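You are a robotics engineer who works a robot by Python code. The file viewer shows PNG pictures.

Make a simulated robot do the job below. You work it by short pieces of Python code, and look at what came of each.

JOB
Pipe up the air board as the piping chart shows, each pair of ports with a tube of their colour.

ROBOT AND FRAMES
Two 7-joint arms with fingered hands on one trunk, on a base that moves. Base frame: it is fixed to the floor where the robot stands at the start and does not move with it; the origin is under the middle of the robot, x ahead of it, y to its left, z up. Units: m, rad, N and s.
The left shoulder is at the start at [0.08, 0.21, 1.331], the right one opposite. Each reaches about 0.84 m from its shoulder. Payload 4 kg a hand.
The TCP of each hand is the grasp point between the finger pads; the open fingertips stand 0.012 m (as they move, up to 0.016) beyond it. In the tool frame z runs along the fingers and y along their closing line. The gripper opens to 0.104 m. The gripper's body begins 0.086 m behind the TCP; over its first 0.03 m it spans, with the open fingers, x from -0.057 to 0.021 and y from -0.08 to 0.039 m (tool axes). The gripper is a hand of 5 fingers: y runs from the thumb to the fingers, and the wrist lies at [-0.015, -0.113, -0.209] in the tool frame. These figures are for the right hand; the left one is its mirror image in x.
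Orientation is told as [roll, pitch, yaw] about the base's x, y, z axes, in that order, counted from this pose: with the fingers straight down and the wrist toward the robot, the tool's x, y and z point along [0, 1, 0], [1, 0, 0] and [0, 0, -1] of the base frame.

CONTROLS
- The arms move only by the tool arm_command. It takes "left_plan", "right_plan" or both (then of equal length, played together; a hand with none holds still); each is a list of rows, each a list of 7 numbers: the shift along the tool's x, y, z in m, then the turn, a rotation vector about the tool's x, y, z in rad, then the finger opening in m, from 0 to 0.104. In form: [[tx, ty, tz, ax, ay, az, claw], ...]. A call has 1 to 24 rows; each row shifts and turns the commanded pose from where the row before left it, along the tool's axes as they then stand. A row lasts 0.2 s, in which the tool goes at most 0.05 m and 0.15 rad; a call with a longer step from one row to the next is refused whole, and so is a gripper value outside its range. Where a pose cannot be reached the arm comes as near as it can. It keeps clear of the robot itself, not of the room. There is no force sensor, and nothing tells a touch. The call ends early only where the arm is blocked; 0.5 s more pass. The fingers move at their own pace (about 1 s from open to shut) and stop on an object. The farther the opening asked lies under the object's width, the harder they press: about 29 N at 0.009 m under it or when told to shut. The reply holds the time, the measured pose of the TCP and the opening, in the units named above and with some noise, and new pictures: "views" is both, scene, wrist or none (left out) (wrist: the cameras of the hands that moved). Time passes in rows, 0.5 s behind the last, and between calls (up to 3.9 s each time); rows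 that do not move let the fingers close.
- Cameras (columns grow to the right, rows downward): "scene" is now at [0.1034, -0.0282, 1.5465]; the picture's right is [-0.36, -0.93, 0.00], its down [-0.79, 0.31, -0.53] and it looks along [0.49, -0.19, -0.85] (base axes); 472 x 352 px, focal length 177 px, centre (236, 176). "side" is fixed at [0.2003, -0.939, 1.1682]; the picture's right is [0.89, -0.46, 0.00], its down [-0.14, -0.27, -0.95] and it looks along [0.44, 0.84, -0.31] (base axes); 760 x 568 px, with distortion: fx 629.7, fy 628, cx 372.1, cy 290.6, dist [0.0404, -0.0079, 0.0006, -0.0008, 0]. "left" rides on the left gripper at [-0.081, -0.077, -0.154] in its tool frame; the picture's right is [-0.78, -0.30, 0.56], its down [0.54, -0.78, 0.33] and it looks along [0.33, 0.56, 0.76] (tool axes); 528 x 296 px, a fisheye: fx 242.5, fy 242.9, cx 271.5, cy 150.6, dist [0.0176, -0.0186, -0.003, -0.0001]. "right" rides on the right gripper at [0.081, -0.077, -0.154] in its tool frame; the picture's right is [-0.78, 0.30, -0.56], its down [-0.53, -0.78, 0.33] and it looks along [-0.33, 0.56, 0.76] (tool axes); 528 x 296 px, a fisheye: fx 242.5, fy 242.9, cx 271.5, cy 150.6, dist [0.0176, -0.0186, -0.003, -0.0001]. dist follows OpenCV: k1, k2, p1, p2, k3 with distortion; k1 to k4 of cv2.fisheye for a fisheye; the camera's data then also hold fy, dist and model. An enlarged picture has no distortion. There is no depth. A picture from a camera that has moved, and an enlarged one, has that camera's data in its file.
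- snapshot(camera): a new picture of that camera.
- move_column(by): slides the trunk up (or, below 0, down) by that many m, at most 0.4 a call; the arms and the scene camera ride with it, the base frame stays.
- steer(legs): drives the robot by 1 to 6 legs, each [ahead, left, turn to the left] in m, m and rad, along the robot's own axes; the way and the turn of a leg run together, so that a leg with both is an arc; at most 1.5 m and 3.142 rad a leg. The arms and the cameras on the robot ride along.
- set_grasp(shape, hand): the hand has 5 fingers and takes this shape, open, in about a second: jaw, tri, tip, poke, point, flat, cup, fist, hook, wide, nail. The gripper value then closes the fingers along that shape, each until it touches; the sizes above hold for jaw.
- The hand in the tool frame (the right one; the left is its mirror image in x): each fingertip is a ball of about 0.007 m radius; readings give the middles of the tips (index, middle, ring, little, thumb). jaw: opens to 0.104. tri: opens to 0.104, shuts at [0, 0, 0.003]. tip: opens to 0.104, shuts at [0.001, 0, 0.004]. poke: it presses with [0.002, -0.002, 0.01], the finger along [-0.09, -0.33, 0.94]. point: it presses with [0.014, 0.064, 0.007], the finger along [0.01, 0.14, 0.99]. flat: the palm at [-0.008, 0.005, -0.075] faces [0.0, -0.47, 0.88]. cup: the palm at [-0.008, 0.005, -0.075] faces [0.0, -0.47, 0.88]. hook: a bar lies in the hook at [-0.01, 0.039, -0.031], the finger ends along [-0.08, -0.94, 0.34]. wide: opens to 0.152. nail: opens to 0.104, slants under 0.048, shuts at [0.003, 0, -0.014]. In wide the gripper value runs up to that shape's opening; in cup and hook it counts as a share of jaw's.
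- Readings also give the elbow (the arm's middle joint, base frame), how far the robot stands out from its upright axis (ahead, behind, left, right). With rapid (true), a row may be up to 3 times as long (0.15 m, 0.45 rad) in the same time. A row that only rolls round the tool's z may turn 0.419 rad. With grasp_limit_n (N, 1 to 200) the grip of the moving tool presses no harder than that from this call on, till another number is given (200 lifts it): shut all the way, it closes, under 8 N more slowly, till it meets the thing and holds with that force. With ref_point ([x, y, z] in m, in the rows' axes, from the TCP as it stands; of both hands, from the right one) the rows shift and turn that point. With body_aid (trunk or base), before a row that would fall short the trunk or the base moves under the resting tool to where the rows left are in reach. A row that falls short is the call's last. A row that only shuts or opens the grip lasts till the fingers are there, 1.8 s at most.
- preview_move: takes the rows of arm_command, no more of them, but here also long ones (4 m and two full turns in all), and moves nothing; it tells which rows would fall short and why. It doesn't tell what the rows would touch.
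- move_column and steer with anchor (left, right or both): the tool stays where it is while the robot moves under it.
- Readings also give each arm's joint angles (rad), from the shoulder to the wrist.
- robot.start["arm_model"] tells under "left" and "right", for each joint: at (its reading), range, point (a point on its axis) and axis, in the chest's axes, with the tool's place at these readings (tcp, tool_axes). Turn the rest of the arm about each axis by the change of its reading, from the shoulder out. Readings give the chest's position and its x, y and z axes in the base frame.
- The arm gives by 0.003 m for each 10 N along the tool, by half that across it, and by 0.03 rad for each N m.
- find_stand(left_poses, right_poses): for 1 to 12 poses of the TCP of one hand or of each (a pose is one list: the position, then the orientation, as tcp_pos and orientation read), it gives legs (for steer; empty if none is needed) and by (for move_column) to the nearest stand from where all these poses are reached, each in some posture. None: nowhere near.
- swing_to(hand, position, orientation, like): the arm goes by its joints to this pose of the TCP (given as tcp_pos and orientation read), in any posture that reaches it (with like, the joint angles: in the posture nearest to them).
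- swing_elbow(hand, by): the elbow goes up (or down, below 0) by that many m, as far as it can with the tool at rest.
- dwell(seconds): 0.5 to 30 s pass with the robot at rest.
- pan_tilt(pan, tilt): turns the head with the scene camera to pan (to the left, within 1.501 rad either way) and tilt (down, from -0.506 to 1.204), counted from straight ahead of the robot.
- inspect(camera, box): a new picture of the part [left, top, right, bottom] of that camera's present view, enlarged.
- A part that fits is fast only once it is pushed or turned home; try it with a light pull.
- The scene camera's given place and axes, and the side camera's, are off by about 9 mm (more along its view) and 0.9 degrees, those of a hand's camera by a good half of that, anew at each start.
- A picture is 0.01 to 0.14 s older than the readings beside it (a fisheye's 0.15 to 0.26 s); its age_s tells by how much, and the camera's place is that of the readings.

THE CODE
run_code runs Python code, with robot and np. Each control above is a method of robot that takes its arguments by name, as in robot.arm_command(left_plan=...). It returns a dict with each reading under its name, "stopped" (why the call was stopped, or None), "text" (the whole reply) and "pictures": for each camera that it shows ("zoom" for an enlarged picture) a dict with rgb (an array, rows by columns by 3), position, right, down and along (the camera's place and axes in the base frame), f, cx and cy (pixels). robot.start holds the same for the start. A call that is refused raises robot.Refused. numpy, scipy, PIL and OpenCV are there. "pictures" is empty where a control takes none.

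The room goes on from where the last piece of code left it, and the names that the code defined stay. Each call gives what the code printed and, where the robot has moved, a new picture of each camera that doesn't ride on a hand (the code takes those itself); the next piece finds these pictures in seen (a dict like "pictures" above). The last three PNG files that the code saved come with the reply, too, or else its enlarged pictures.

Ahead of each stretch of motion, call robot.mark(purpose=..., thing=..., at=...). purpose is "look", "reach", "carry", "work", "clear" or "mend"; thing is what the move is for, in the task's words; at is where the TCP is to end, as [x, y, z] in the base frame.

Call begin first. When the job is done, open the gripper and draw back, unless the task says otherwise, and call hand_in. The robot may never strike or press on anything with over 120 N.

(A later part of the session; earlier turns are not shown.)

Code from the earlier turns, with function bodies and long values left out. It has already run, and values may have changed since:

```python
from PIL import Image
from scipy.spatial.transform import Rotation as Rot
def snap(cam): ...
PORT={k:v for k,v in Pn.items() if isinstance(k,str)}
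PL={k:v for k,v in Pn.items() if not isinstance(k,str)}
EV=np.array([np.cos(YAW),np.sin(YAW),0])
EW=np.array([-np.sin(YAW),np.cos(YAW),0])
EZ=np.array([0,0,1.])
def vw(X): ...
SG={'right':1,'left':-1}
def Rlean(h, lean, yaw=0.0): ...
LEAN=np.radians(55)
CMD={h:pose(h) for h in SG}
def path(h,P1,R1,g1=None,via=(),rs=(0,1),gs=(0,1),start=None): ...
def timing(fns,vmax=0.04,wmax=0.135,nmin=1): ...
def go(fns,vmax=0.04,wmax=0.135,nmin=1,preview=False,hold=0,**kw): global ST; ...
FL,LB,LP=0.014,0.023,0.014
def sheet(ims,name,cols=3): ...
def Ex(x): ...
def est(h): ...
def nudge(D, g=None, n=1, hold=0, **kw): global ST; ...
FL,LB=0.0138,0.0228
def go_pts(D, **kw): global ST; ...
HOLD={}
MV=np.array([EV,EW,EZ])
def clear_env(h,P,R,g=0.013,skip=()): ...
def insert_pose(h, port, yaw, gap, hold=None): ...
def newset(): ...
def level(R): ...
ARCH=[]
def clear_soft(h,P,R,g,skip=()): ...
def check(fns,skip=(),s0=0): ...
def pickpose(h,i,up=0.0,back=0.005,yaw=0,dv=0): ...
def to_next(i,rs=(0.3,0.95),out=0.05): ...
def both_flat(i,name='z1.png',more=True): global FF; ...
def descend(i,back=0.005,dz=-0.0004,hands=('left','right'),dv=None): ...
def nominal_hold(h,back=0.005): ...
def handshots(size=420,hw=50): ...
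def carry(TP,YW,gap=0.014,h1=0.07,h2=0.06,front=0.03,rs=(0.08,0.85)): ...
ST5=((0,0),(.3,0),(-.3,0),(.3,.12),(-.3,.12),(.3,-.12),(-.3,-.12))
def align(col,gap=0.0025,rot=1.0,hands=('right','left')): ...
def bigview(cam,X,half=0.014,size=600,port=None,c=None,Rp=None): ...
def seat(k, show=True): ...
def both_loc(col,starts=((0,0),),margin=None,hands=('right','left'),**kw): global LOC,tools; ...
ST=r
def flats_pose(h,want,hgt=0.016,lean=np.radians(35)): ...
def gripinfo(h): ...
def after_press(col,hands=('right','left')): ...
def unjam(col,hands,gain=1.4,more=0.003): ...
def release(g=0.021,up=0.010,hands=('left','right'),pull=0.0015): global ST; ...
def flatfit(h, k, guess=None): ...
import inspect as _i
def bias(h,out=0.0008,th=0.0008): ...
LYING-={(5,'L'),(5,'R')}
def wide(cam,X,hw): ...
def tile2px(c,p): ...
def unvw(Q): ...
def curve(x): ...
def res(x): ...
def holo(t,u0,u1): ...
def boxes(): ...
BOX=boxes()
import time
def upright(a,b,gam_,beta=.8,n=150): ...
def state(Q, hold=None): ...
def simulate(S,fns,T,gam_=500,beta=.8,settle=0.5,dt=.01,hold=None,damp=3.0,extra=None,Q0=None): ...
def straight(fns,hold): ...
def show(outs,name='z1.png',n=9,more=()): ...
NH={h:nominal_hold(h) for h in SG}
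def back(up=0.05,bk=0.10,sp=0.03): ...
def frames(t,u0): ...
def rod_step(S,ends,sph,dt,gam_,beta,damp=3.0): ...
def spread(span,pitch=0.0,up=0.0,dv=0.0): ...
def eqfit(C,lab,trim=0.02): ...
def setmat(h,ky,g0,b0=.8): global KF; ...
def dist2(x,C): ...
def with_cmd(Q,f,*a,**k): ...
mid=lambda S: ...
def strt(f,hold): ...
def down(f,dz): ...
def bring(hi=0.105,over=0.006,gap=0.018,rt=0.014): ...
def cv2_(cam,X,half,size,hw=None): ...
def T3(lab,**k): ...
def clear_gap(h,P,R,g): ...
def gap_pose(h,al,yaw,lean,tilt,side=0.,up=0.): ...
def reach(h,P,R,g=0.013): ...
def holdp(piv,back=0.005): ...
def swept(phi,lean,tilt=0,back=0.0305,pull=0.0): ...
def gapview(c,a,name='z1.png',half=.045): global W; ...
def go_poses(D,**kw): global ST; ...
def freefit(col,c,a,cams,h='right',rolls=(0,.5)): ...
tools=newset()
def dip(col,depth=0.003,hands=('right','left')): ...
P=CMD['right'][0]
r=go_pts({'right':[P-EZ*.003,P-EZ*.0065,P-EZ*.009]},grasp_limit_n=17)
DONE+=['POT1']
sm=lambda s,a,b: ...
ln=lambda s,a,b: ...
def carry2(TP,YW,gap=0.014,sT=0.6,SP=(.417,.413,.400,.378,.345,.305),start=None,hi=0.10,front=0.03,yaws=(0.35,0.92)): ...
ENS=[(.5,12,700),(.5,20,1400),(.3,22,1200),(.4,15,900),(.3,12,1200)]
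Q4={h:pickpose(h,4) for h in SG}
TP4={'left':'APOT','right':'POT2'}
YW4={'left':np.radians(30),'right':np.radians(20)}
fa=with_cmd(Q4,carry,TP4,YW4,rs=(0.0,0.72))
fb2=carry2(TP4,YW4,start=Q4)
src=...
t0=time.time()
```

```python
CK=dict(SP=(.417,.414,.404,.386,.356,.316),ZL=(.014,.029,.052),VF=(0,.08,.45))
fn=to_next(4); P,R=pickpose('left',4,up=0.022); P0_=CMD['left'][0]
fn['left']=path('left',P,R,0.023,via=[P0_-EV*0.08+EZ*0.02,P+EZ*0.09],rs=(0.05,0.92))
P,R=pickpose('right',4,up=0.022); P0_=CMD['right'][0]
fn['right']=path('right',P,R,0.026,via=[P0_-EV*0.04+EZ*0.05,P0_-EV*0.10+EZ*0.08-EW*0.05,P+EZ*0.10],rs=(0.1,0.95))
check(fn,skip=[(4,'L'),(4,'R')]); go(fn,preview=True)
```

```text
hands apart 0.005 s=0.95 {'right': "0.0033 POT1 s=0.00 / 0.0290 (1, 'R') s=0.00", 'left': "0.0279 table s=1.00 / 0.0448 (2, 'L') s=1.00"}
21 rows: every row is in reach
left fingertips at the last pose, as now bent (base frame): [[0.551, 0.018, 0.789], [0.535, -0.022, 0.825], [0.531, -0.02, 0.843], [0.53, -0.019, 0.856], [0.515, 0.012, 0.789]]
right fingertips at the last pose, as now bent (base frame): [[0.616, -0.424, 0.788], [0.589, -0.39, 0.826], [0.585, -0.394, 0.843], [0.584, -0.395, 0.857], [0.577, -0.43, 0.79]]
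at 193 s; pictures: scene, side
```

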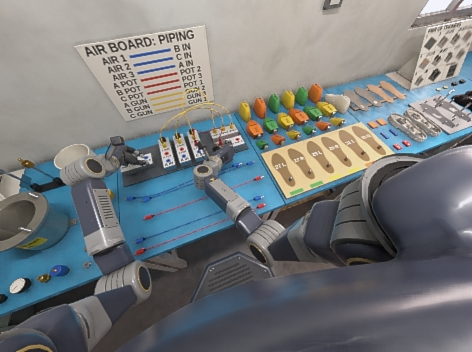

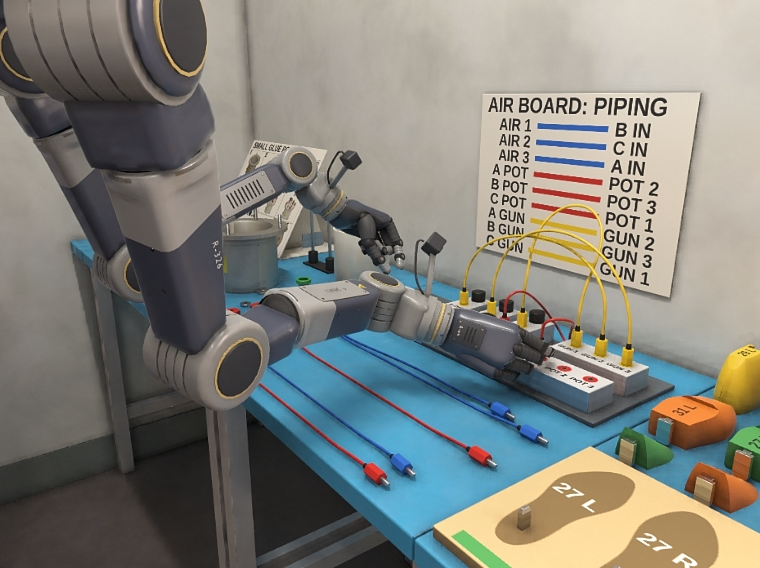

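```python
robot.mark(purpose="reach",thing="red tube for A POT and POT 2",at=[float(q) for q in fn['left'](1.)[0]])
go(fn,hold=1); both_flat(4); print(ST['left_fingertips'][0::4],ST['right_fingertips'][0::4])
tools=newset(); sheet([seat(k) for k in('CPOT','POT1')],'z2.png',3)
Image.fromarray(robot.inspect(camera='side',box=[440,250,660,415])['pictures']['zoom']['rgb']).resize((1140,852)).save('z3.png')
```

```text
right 22 rows; at [ 0.5332 -0.5053  0.7906] err mm [ 0.9  0.2 -0.6] rot [0.001 0.001 0.   ] open 0.0263 q [-0.86, -0.082, 0.314, 1.614, -1.066, -1.377, 0.335]
left 22 rows; at [ 0.5298 -0.0651  0.7916] err mm [-0.8 -0.7  0.4] rot [-0.003 -0.002  0.001] open 0.0221 q [-0.218, 0.01, -0.468, 1.539, -1.091, -1.513, 0.398]
(4, 'R') n 66 q 0.61 moved mm [ 1.6  0.  -0.4] yaw 0.009 | index [19.2  5.1 20.7] thumb [-21.5   6.2  22.8]
(4, 'L') n 66 q 0.73 moved mm [ 0.8  0.  -0.8] yaw -0.012 | index [16.5 -6.6 22. ] thumb [-20.   -7.2  22.6]
[[-0.0008, 0.0178, 0.0039], [-0.0005, -0.0187, 0.0031]] [[0.0007, 0.0198, 0.0046], [-0.0002, -0.0209, 0.0024]]
CPOT gap mm 1.1  fit 0.14
POT1 gap mm 1.1  fit 0.09
at 198 s; pictures: scene, side, z1.png, z2.png, z3.png
```

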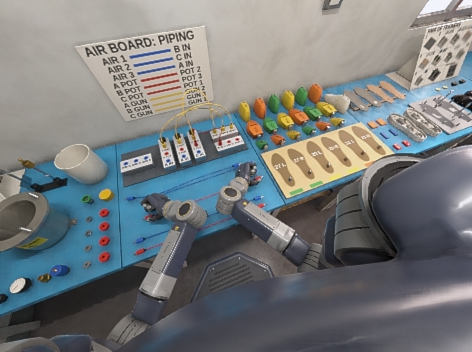

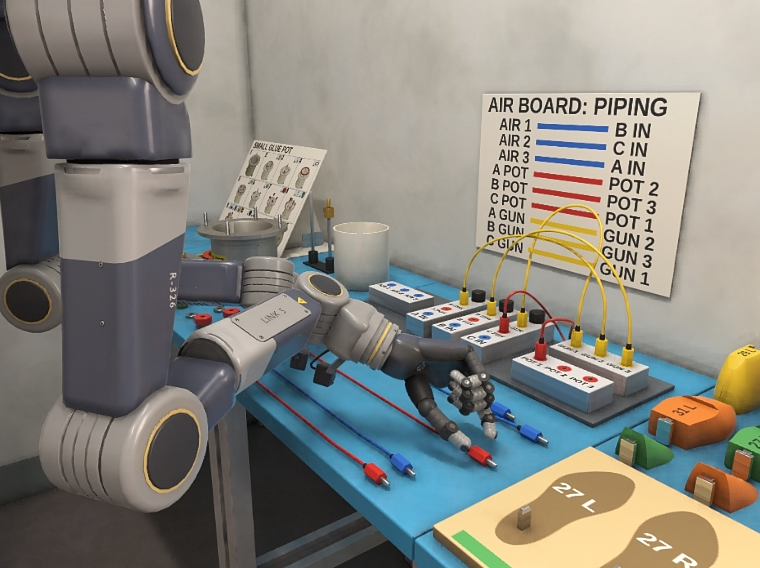

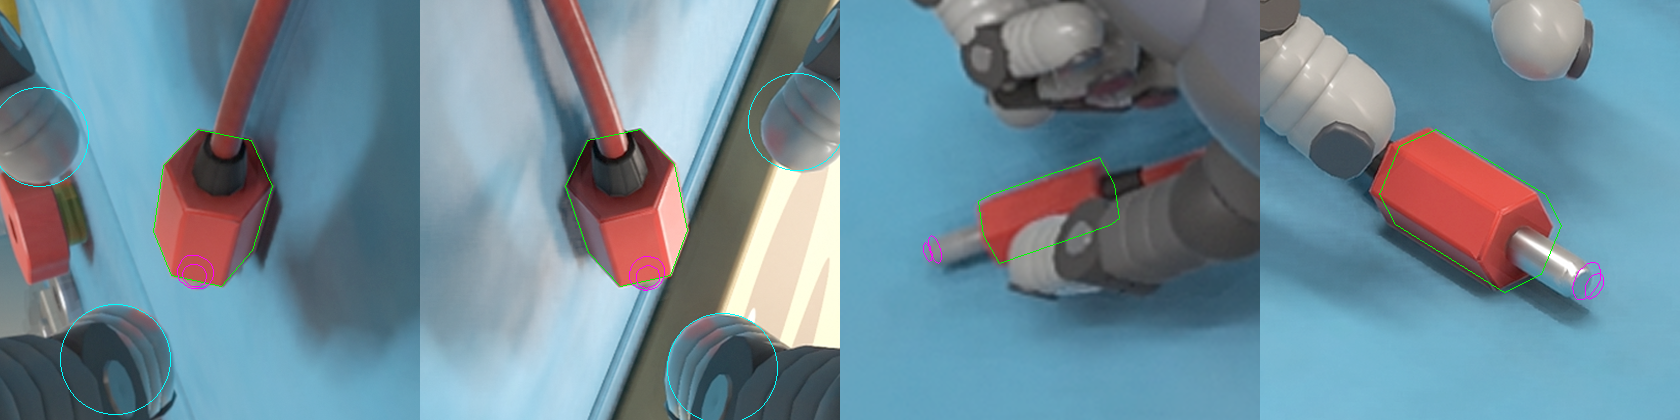

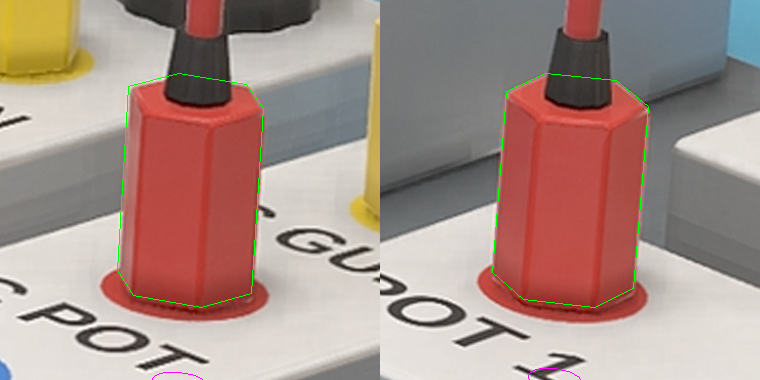

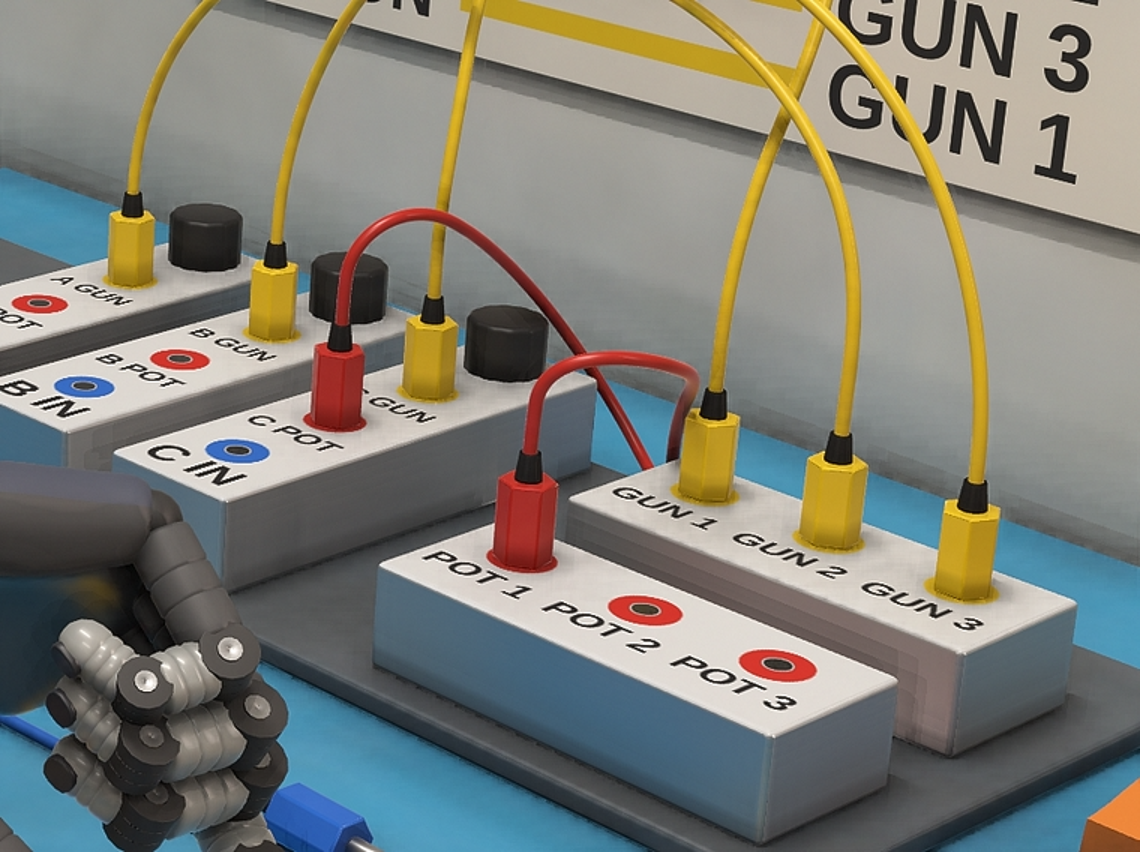

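```python
robot.mark(purpose="reach",thing="plugs of the second red tube",at=[float(q) for q in PL[4,'L']])
descend(4,back=0.0052,dz=-0.0009)
both_flat(4)
```

```text
left at [ 0.5313 -0.0629  0.7692] err mm [-0.1  1.7  1.7] rot [ 0.003  0.    -0.002] open 0.0227 
right at [ 0.5321 -0.5044  0.7681] err mm [-1.9  0.8  0.3] rot [-0.001 -0.003 -0.004] open 0.0263 
(4, 'R') n 44 q 0.59 moved mm [ 2.2  0.  -0.8] yaw 0.089 | index [16.4  6.5 -0.5] thumb [-23.1   7.7   0.4]
(4, 'L') n 41 q 0.93 moved mm [ 0.8  0.  -0.4] yaw -0.018 | index [18.5 -4.2 -0.9] thumb [-19.2  -4.6   1.4]
at 199 s; pictures: scene, side, z1.png
```

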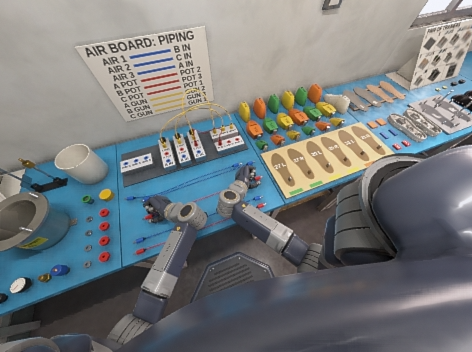

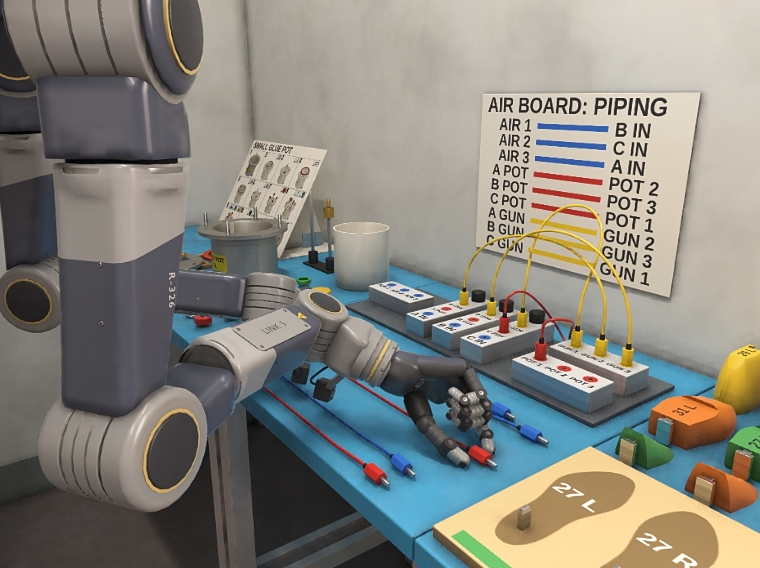

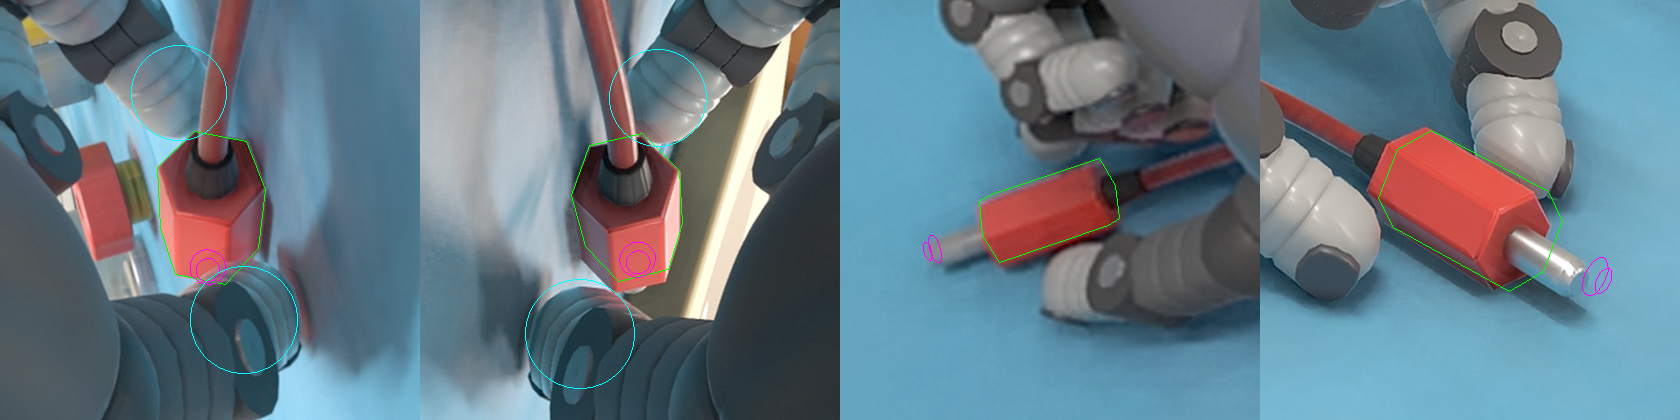

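```python
nudge({'left':np.zeros(3),'right':unvw([.0024,-.0012,.0004])},g=0.0,grasp_limit_n=6)
for h in SG: CMD[h]=est(h)[0]
LYING-={(4,'L'),(4,'R')}
print(ST['left_fingertips'][0::4],ST['right_fingertips'][0::4]); handshots()
ARCH.append(unvw(np.c_[[np.interp(np.linspace(0,1,40),[0,.1,.2,.3,.5,.7,.82,.92,1],c_) for c_ in np.array([[.781,-.3145,.832],[.79,-.322,.868],[.82,-.34,.872],[.855,-.352,.84],[.88,-.37,.775],[.81,-.385,.83],[.775,-.405,.865],[.748,-.417,.86],[.7445,-.4185,.832]]).T]].T))
def yawtab(h,port,ys=range(0,95,10)):
    for y in ys:
        Q=insert_pose(h,port,np.radians(y),-0.013,nominal_hold(h)); print('  ',h,port,y,'%.4f %s'%clear_env(h,*Q,.021),'%.4f %s'%clear_soft(h,*Q,.021))
yawtab('left','APOT',range(0,60,10)); yawtab('right','POT2',range(0,60,10))
```

```text
left asked [0. 0. 0.] moved [ 0.1 -0.8  0.9] rot [ 0.    -0.002 -0.002] open 0.0055 
right asked [ 2.4 -1.2  0.4] moved [2.7 0.6 2.4] rot [ 0.003 -0.003  0.003] open 0.0138 
[[-0.0003, 0.0154, 0.0052], [0.0013, -0.0139, 0.0035]] [[0.0, 0.0161, 0.0051], [0.0001, -0.015, 0.0022]]
   left APOT 0 0.0039 AGUN 0.0105 arch1
   left APOT 10 0.0070 AGUN 0.0138 arch1
   left APOT 20 0.0091 A 0.0178 arch1
   left APOT 30 0.0091 A 0.0221 arch1
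   left APOT 40 0.0091 A 0.0266 arch1
   left APOT 50 0.0091 A 0.0310 arch1
   right POT2 0 0.0091 POT 0.0362 arch2
   right POT2 10 0.0091 POT 0.0350 arch3
   right POT2 20 0.0091 POT 0.0321 arch3
   right POT2 30 0.0091 POT 0.0293 arch3
   right POT2 40 0.0091 POT 0.0265 arch3
   right POT2 50 0.0091 POT 0.0239 arch3
at 200 s; pictures: scene, side, 3106_zoom.png, 3110_zoom.png
```

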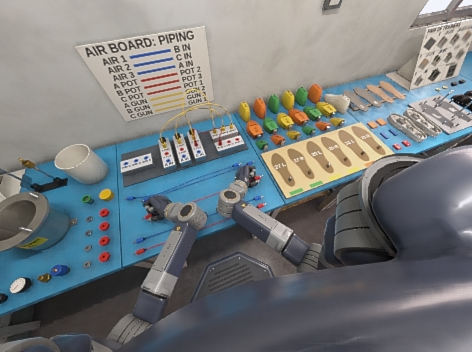

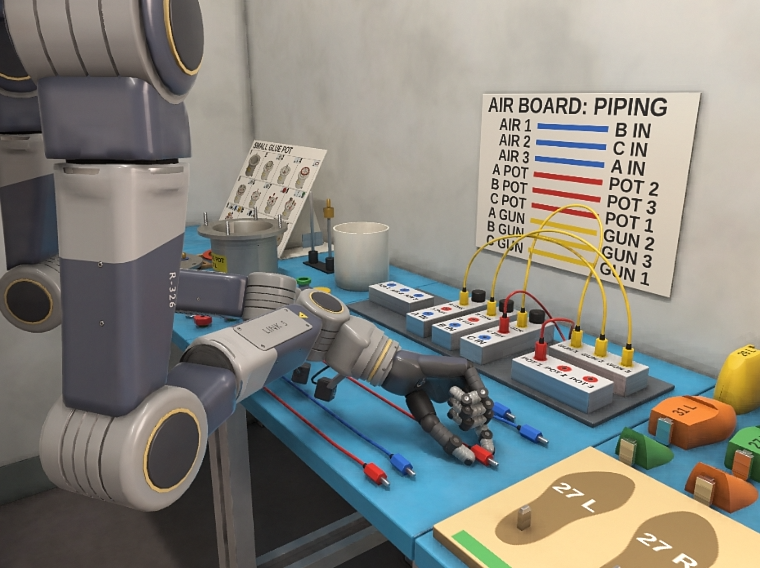

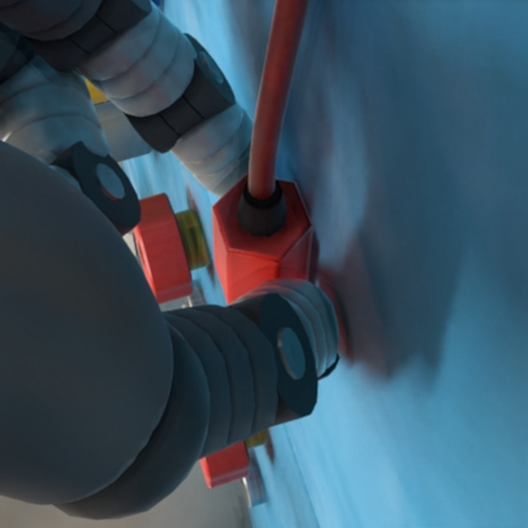

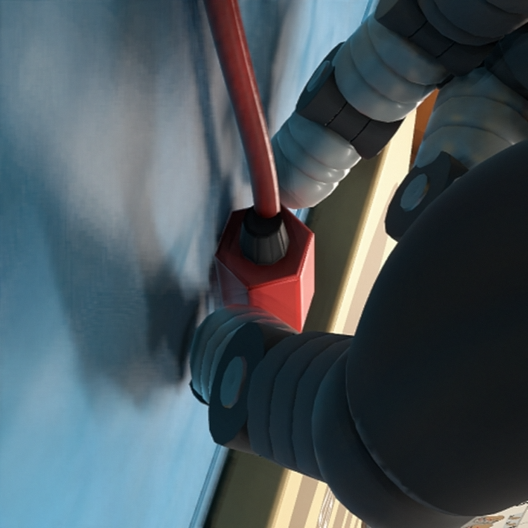

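```python
tools=newset()
ims=[bigview('left',PL[4,'L'],.022,600),bigview('scene',PL[4,'L'],.03,600),bigview('right',PL[4,'R'],.022,600),bigview('side',PL[4,'R'],.025,600)]
sheet(ims,'z1.png',2); print(ST['text'][:1500])
```

```text
t: 200.0
left_tcp_pos: [0.5351, 0.0116, 0.7701]
left_orientation: [0.96, -0.005, 0.142]
left_gripper_width: 0.0055
left_shape: tip
left_fingertips: [[-0.0003, 0.0154, 0.0052], [0.0094, -0.0042, -0.0464], [0.0246, -0.0067, -0.0551], [0.0361, -0.0072, -0.0615], [0.0013, -0.0139, 0.0035]]
left_joint angles: [-0.215, 0.014, -0.463, 1.461, -1.1, -1.47, 0.461]
left_elbow: [0.1884, -0.0117, 0.9113]
right_tcp_pos: [0.6003, -0.4236, 0.7705]
right_orientation: [-0.959, -0.004, 0.145]
right_gripper_width: 0.0138
right_shape: tip
right_fingertips: [[0.0, 0.0161, 0.0051], [-0.0086, -0.0049, -0.0478], [-0.0251, -0.0066, -0.055], [-0.0378, -0.0076, -0.0628], [0.0001, -0.015, 0.0022]]
right_joint angles: [-0.857, -0.077, 0.311, 1.538, -1.086, -1.337, 0.403]
right_elbow: [0.2277, -0.467, 0.915]
left joints allow a turn about the tool's z of: [2.094, -1.047]
right joints allow a turn about the tool's z of: [1.92, -3.316]
trunk travel left (down, up): [-0.586, 0.254]
robot x, y, heading: [0.1462, -0.2393, 0.138]
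stands out: [0.462, 0.27, 0.287, 0.301]
chest position: [0.1499, -0.2404, 1.21]
chest axes: [[0.9905, 0.1372, -0.0008], [-0.1372, 0.9905, 0.0001], [0.0008, 0.0, 1.0]]
head pan, tilt: [-0.368, 1.014]
at 200 s; pictures: z1.png
```

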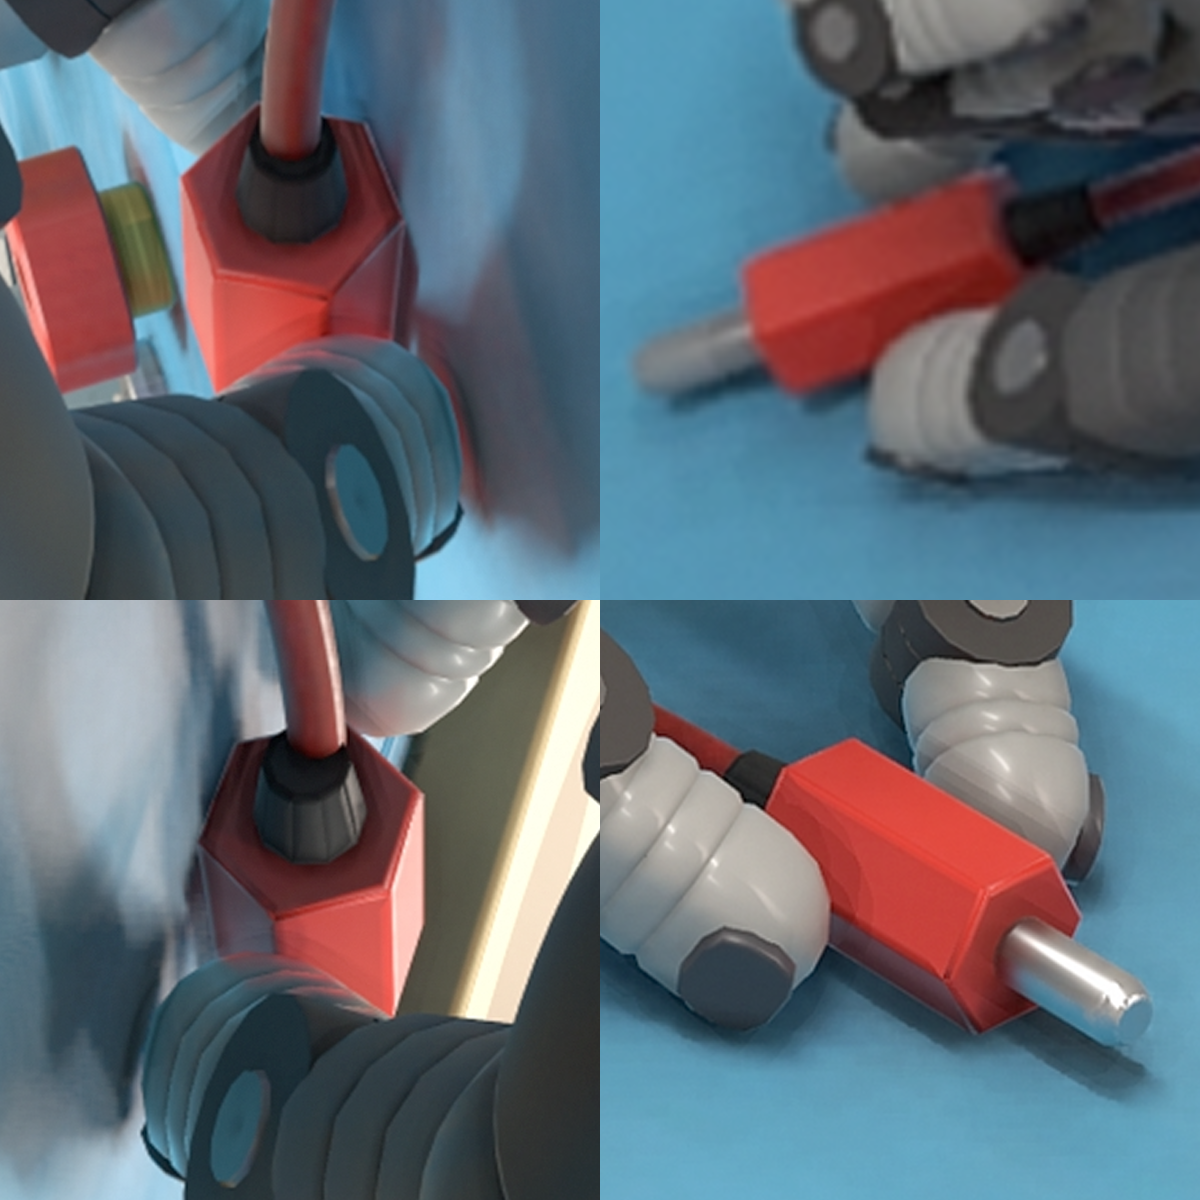

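```python
nudge({'left':EZ*0.0008,'right':EZ*0.0008},g=0.0,hold=1,grasp_limit_n=6)
print(ST['left_fingertips'][0::4],ST['right_fingertips'][0::4]); tools=newset(); print([vw(tools[h][0]) for h in SG])
ims=[bigview('left',PL[4,'L'],.022,600),bigview('scene',PL[4,'L'],.03,600),bigview('right',PL[4,'R'],.022,600),bigview('side',PL[4,'R'],.025,600)]
sheet(ims,'z1.png',2)
```

```text
left asked [0.  0.  0.8] moved [-0.5  0.1  0. ] rot [0.001 0.    0.003] open 0.0069 
right asked [0.  0.  0.8] moved [-0.4 -1.1 -0.4] rot [-0.     0.002  0.   ] open 0.0105 
[[-0.0007, 0.0129, 0.0038], [-0.0003, -0.0129, 0.0034]] [[-0.0001, 0.0124, 0.0041], [0.0005, -0.0125, 0.0035]]
[array([ 0.5349, -0.5044,  0.7702]), array([ 0.5317, -0.064 ,  0.7697])]
at 201 s; pictures: scene, side, z1.png
```

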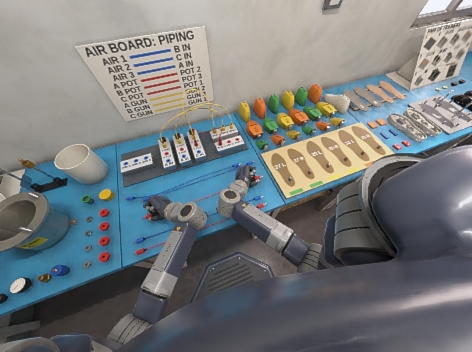

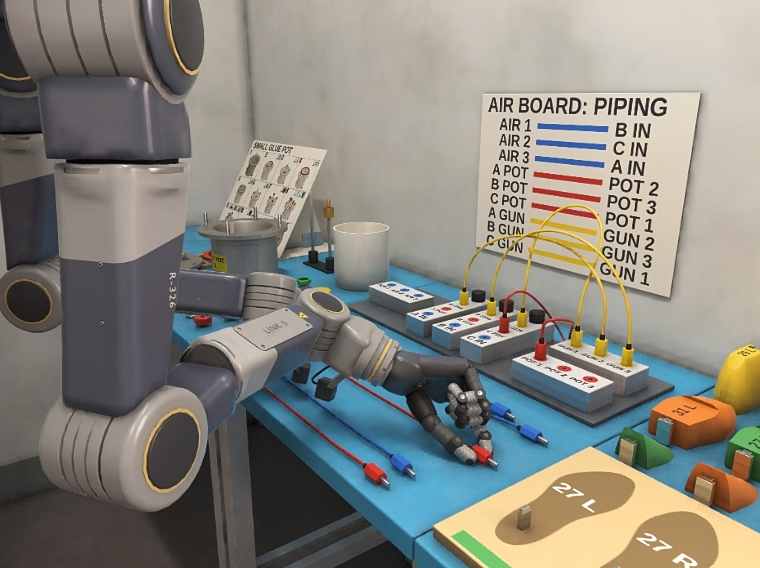

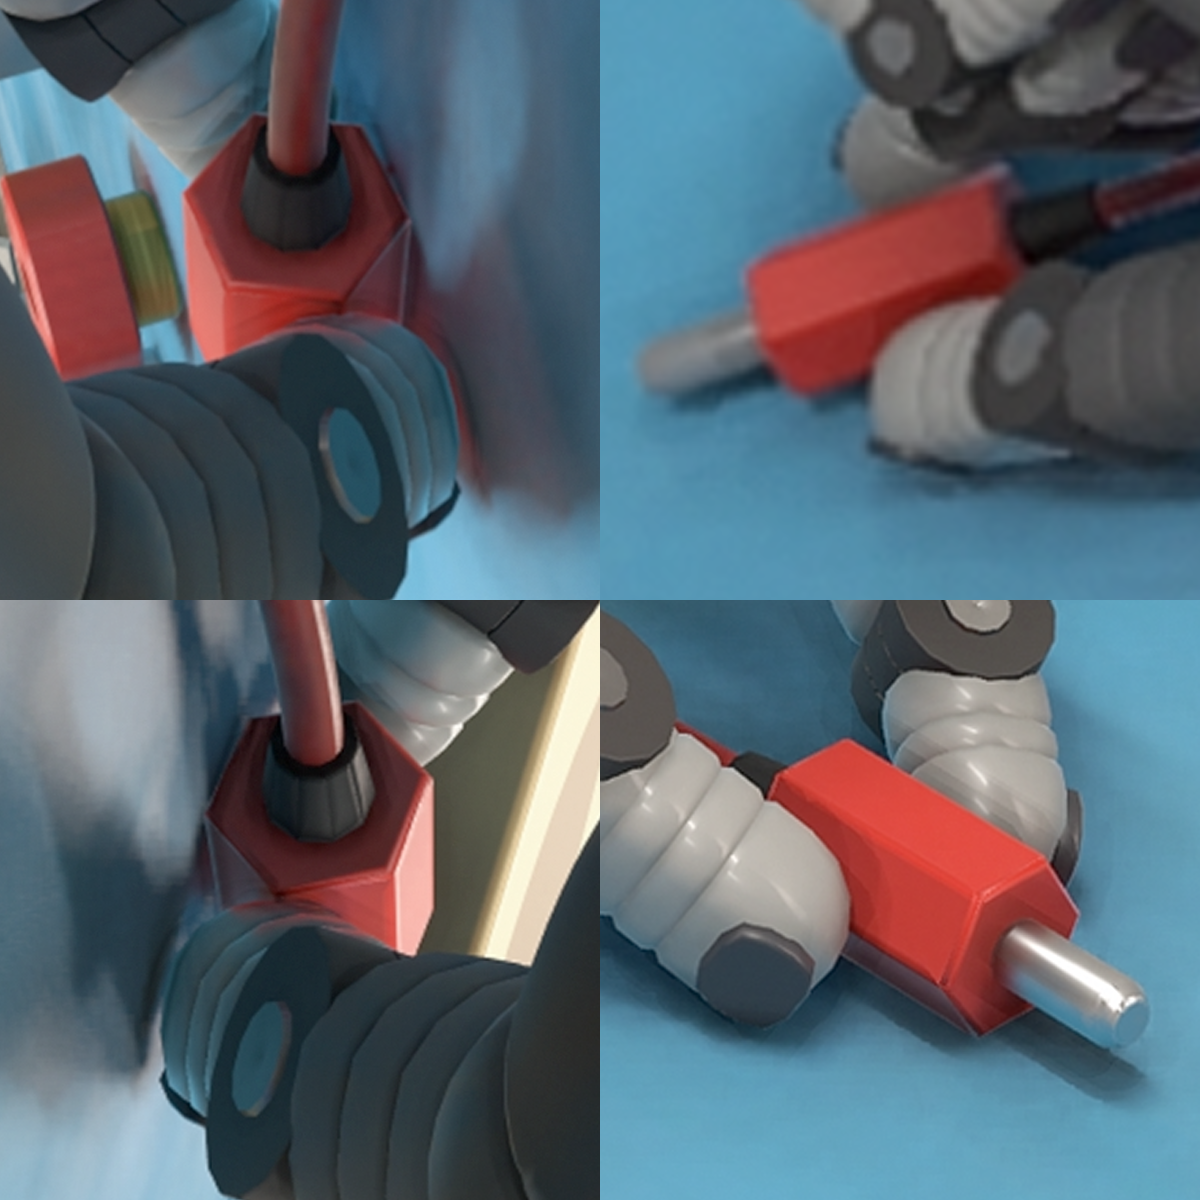

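```python
for h in SG: CMD[h]=tools[h]; HOLD[h]=nominal_hold(h)
TP=dict(TP4); YW={'left':np.radians(25),'right':np.radians(15)}
fn=carry2(TP,YW,**CK); check(fn); go(fn,preview=True)
def pinclear(fn):
    o=[]
    for s in np.linspace(0.03,1,60):
        for h in SG:
            P,R,_=fn[h](s); c,Rp=nominal_hold(h); t=vw(P+R@(c+Rp[:,2]*(LB/2+LP)))
            d=min([np.linalg.norm(np.maximum(np.maximum(lo-t,t-hi),0)) for lo,hi in BOX]+[np.linalg.norm(t-vw(PL[k]))-.014 for k in LYING]+[np.linalg.norm(A@MV.T-t,axis=1).min()-.002 for A in ARCH]+[np.hypot(np.linalg.norm((t-vw(PORT[k]))[:2]),max(0,t[2]-.83))-.008 for k in DONE])-.003; o.append((round(d*1000,1),h,round(s,2)))
    print('pin clearance',min(o),min(q for q in o if q[2]>.4))
pinclear(fn)
for s in np.linspace(0,1,11): print(round(s,1),[vw(fn[h](s)[0]) for h in('left','right')])
```

```text
hands apart 0.005 s=0.00 {'right': '0.0069 table s=0.00 / 0.0318 arch3 s=1.00', 'left': '0.0066 table s=0.00 / 0.0203 arch1 s=1.00'}
17 rows: every row is in reach
left fingertips at the last pose, as now bent (base frame): [[0.81, -0.058, 0.841], [0.773, -0.033, 0.885], [0.761, -0.02, 0.882], [0.754, -0.01, 0.88], [0.787, -0.072, 0.842]]
right fingertips at the last pose, as now bent (base frame): [[0.814, -0.354, 0.843], [0.794, -0.391, 0.886], [0.787, -0.409, 0.883], [0.786, -0.421, 0.881], [0.788, -0.351, 0.844]]
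pin clearance (np.float64(5.0), 'left', np.float64(0.03)) (np.float64(10.9), 'right', np.float64(1.0))
0.0 [array([ 0.5317, -0.064 ,  0.7697]), array([ 0.5349, -0.5044,  0.7702])]
0.1 [array([ 0.5317, -0.0654,  0.7807]), array([ 0.5349, -0.5038,  0.7812])]
0.2 [array([ 0.5364, -0.0706,  0.7928]), array([ 0.5395, -0.501 ,  0.7932])]
0.3 [array([ 0.5502, -0.082 ,  0.8043]), array([ 0.5532, -0.4976,  0.8047])]
0.4 [array([ 0.5763, -0.0985,  0.8265]), array([ 0.5793, -0.4912,  0.8269])]
0.5 [array([ 0.6172, -0.1211,  0.8655]), array([ 0.6159, -0.4807,  0.8658])]
0.6 [array([ 0.6627, -0.1478,  0.8791]), array([ 0.6521, -0.4679,  0.8794])]
0.7 [array([ 0.7146, -0.1604,  0.8834]), array([ 0.6934, -0.4661,  0.8835])]
0.8 [array([ 0.7529, -0.1689,  0.879 ]), array([ 0.7222, -0.4647,  0.879 ])]
0.9 [array([ 0.7751, -0.1744,  0.8669]), array([ 0.7389, -0.4635,  0.8669])]
1.0 [array([ 0.7806, -0.177 ,  0.8476]), array([ 0.7439, -0.4623,  0.8475])]
at 201 s; pictures: scene, side
```

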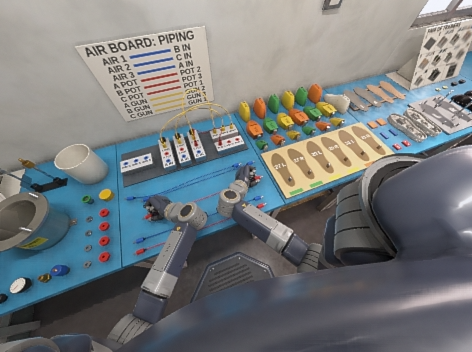

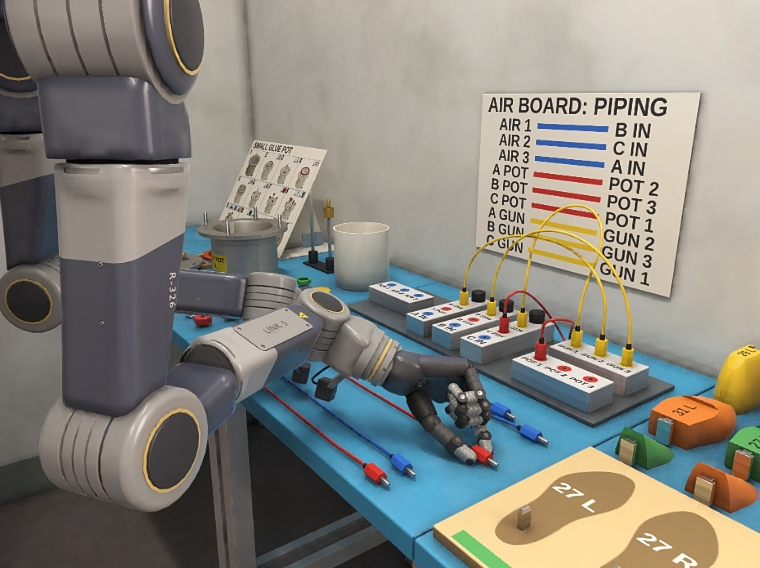

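```python
robot.mark(purpose="carry",thing="red tube to A POT and POT 2",at=[float(q) for q in fn['left'](1.)[0]])
go(fn,hold=1); print(ST['left_fingertips'][0::4],ST['right_fingertips'][0::4]); both_loc('r',ST5)
for h in SG: gripinfo(h)
def handfull(name='z3.png'): Image.fromarray(np.hstack([snap('left')['rgb'],snap('right')['rgb']])).resize((1848,518),Image.BICUBIC).save(name)
handfull()
```

```text
right 18 rows; at [ 0.7439 -0.4605  0.8455] err mm [ 0.   1.8 -2. ] rot [-0.    -0.002 -0.001] open 0.0097 q [-0.311, 0.614, 0.873, 1.269, 0.248, -1.166, -0.157]
left 18 rows; at [ 0.7789 -0.1725  0.8454] err mm [-1.7  4.5 -2.2] rot [-0.001  0.008 -0.002] open 0.0075 q [-0.068, 0.529, -0.08, 1.21, 0.106, -0.887, 0.775]
[[-0.0007, 0.0125, 0.0041], [-0.0003, -0.0129, 0.0034]] [[0.001, 0.0131, 0.0044], [0.0017, -0.0139, 0.0031]]
right score 0.72 centre [-3.  -0.9  7.3] tip [-18.7  -1.2  27.2] pivot 38.4 skew -0.7 roll -10 | world axis [-0.023 -0.053 -0.998]
   POT2 tip offset mm [-0.2  0.4 12.8] ['right', 'side', 'scene'] [[0.4, -0.8], [-0.1, 0.0], [0.0, 0.1]]
left score 0.83 centre [ 0.5 -1.1  7.7] tip [15.8 -1.3 28.1] pivot 36.9 skew -0.4 roll 11 | world axis [-0.028  0.026 -0.999]
   APOT tip offset mm [-2.5  2.4 12.4] ['left', 'right', 'scene'] [[0.4, 0.0], [0.7, -0.2], [-0.1, 0.1]]
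right pinch 16.9 mm above the front face, outward of axis -1.2 axis at pinch over port [ 0.5  2.  43.6]
left pinch 15.2 mm above the front face, outward of axis 1.6 axis at pinch over port [-1.7  1.6 41.6]
at 206 s; pictures: scene, side, z1.png, z3.png
```

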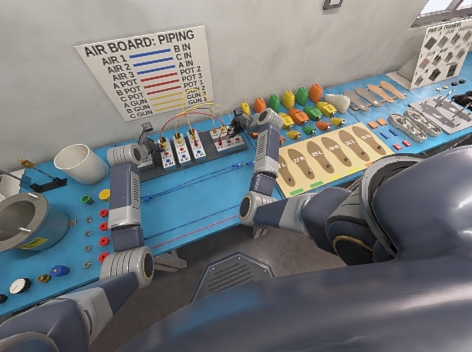

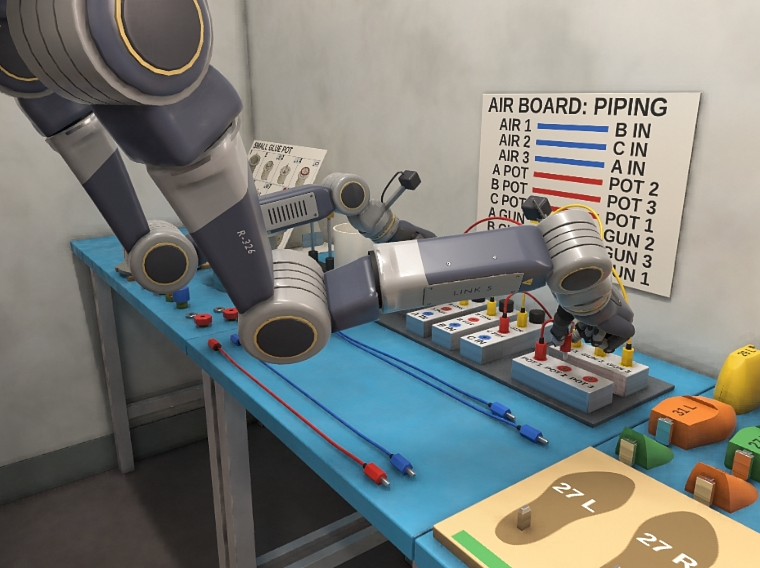

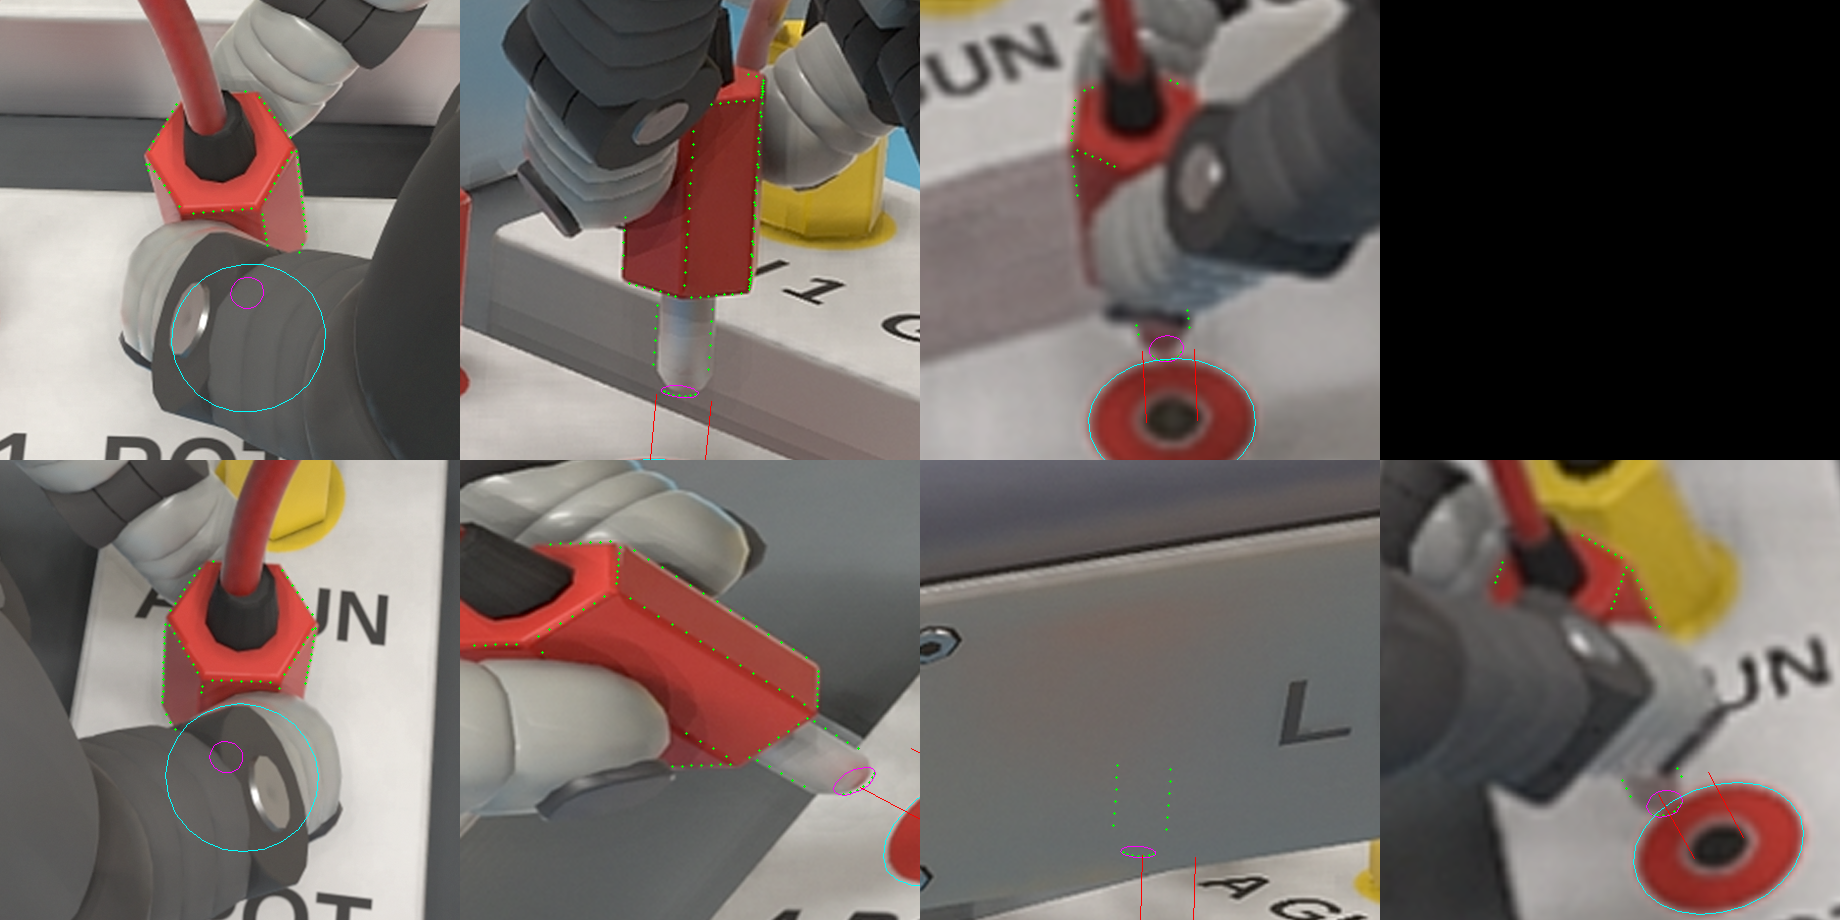

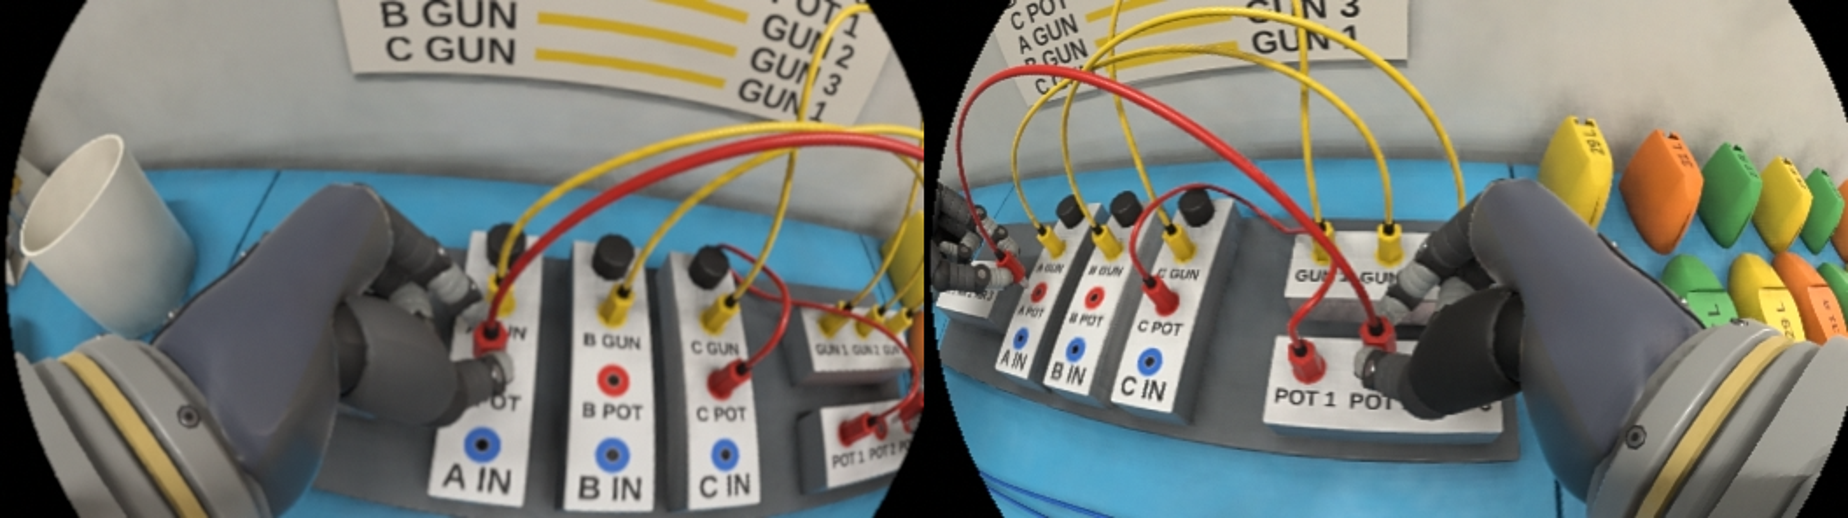

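```python
robot.mark(purpose="carry",thing="red plugs over A POT and POT 2",at=[float(q) for q in PORT['APOT']+EZ*0.035])
align('r')
for h in SG: gripinfo(h)
```

```text
hands apart 0.236 s=0.00 {'right': '0.0244 POT s=1.00 / 0.0298 arch3 s=0.00', 'left': '0.0160 AGUN s=1.00 / 0.0217 arch1 s=0.58'}
right 3 rows; at [ 0.7429 -0.4636  0.8366] err mm [-1.7 -0.7  1. ] rot [-0.004  0.005  0.001] open 0.0097 q [-0.293, 0.6, 0.895, 1.237, 0.323, -1.15, -0.202]
left 3 rows; at [ 0.7819 -0.1747  0.8355] err mm [ 1.3 -0.3  0.9] rot [-0.    -0.004 -0.   ] open 0.0075 q [-0.066, 0.51, -0.077, 1.182, 0.14, -0.806, 0.759]
right score 0.70 centre [-1.9 -0.1  7.6] tip [-17.5   0.1  27.6] pivot 38.0 skew 0.4 roll -11 | world axis [ 0.016 -0.003 -1.   ]
   POT2 tip offset mm [-0.1 -0.1  3.9] ['right', 'left', 'side', 'scene'] [[0.5, -0.7], [0.3, -0.9], [-0.2, 0.0], [0.1, 0.0]]
left score 0.74 centre [ 0.6 -2.5  5.8] tip [16.  -2.9 25.9] pivot 37.5 skew -1.0 roll 11 | world axis [-0.011  0.004 -1.   ]
   APOT tip offset mm [ 0.3 -0.5  4.9] ['left', 'right', 'scene'] [[0.6, 0.2], [-0.2, -1.0], [-0.0, 0.2]]
right pinch 16.4 mm above the front face, outward of axis -0.1 axis at pinch over port [-0.6 -0.  34.3]
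left pinch 13.7 mm above the front face, outward of axis 0.3 axis at pinch over port [ 0.5 -0.6 32.6]
at 207 s; pictures: scene, side, z1.png
```

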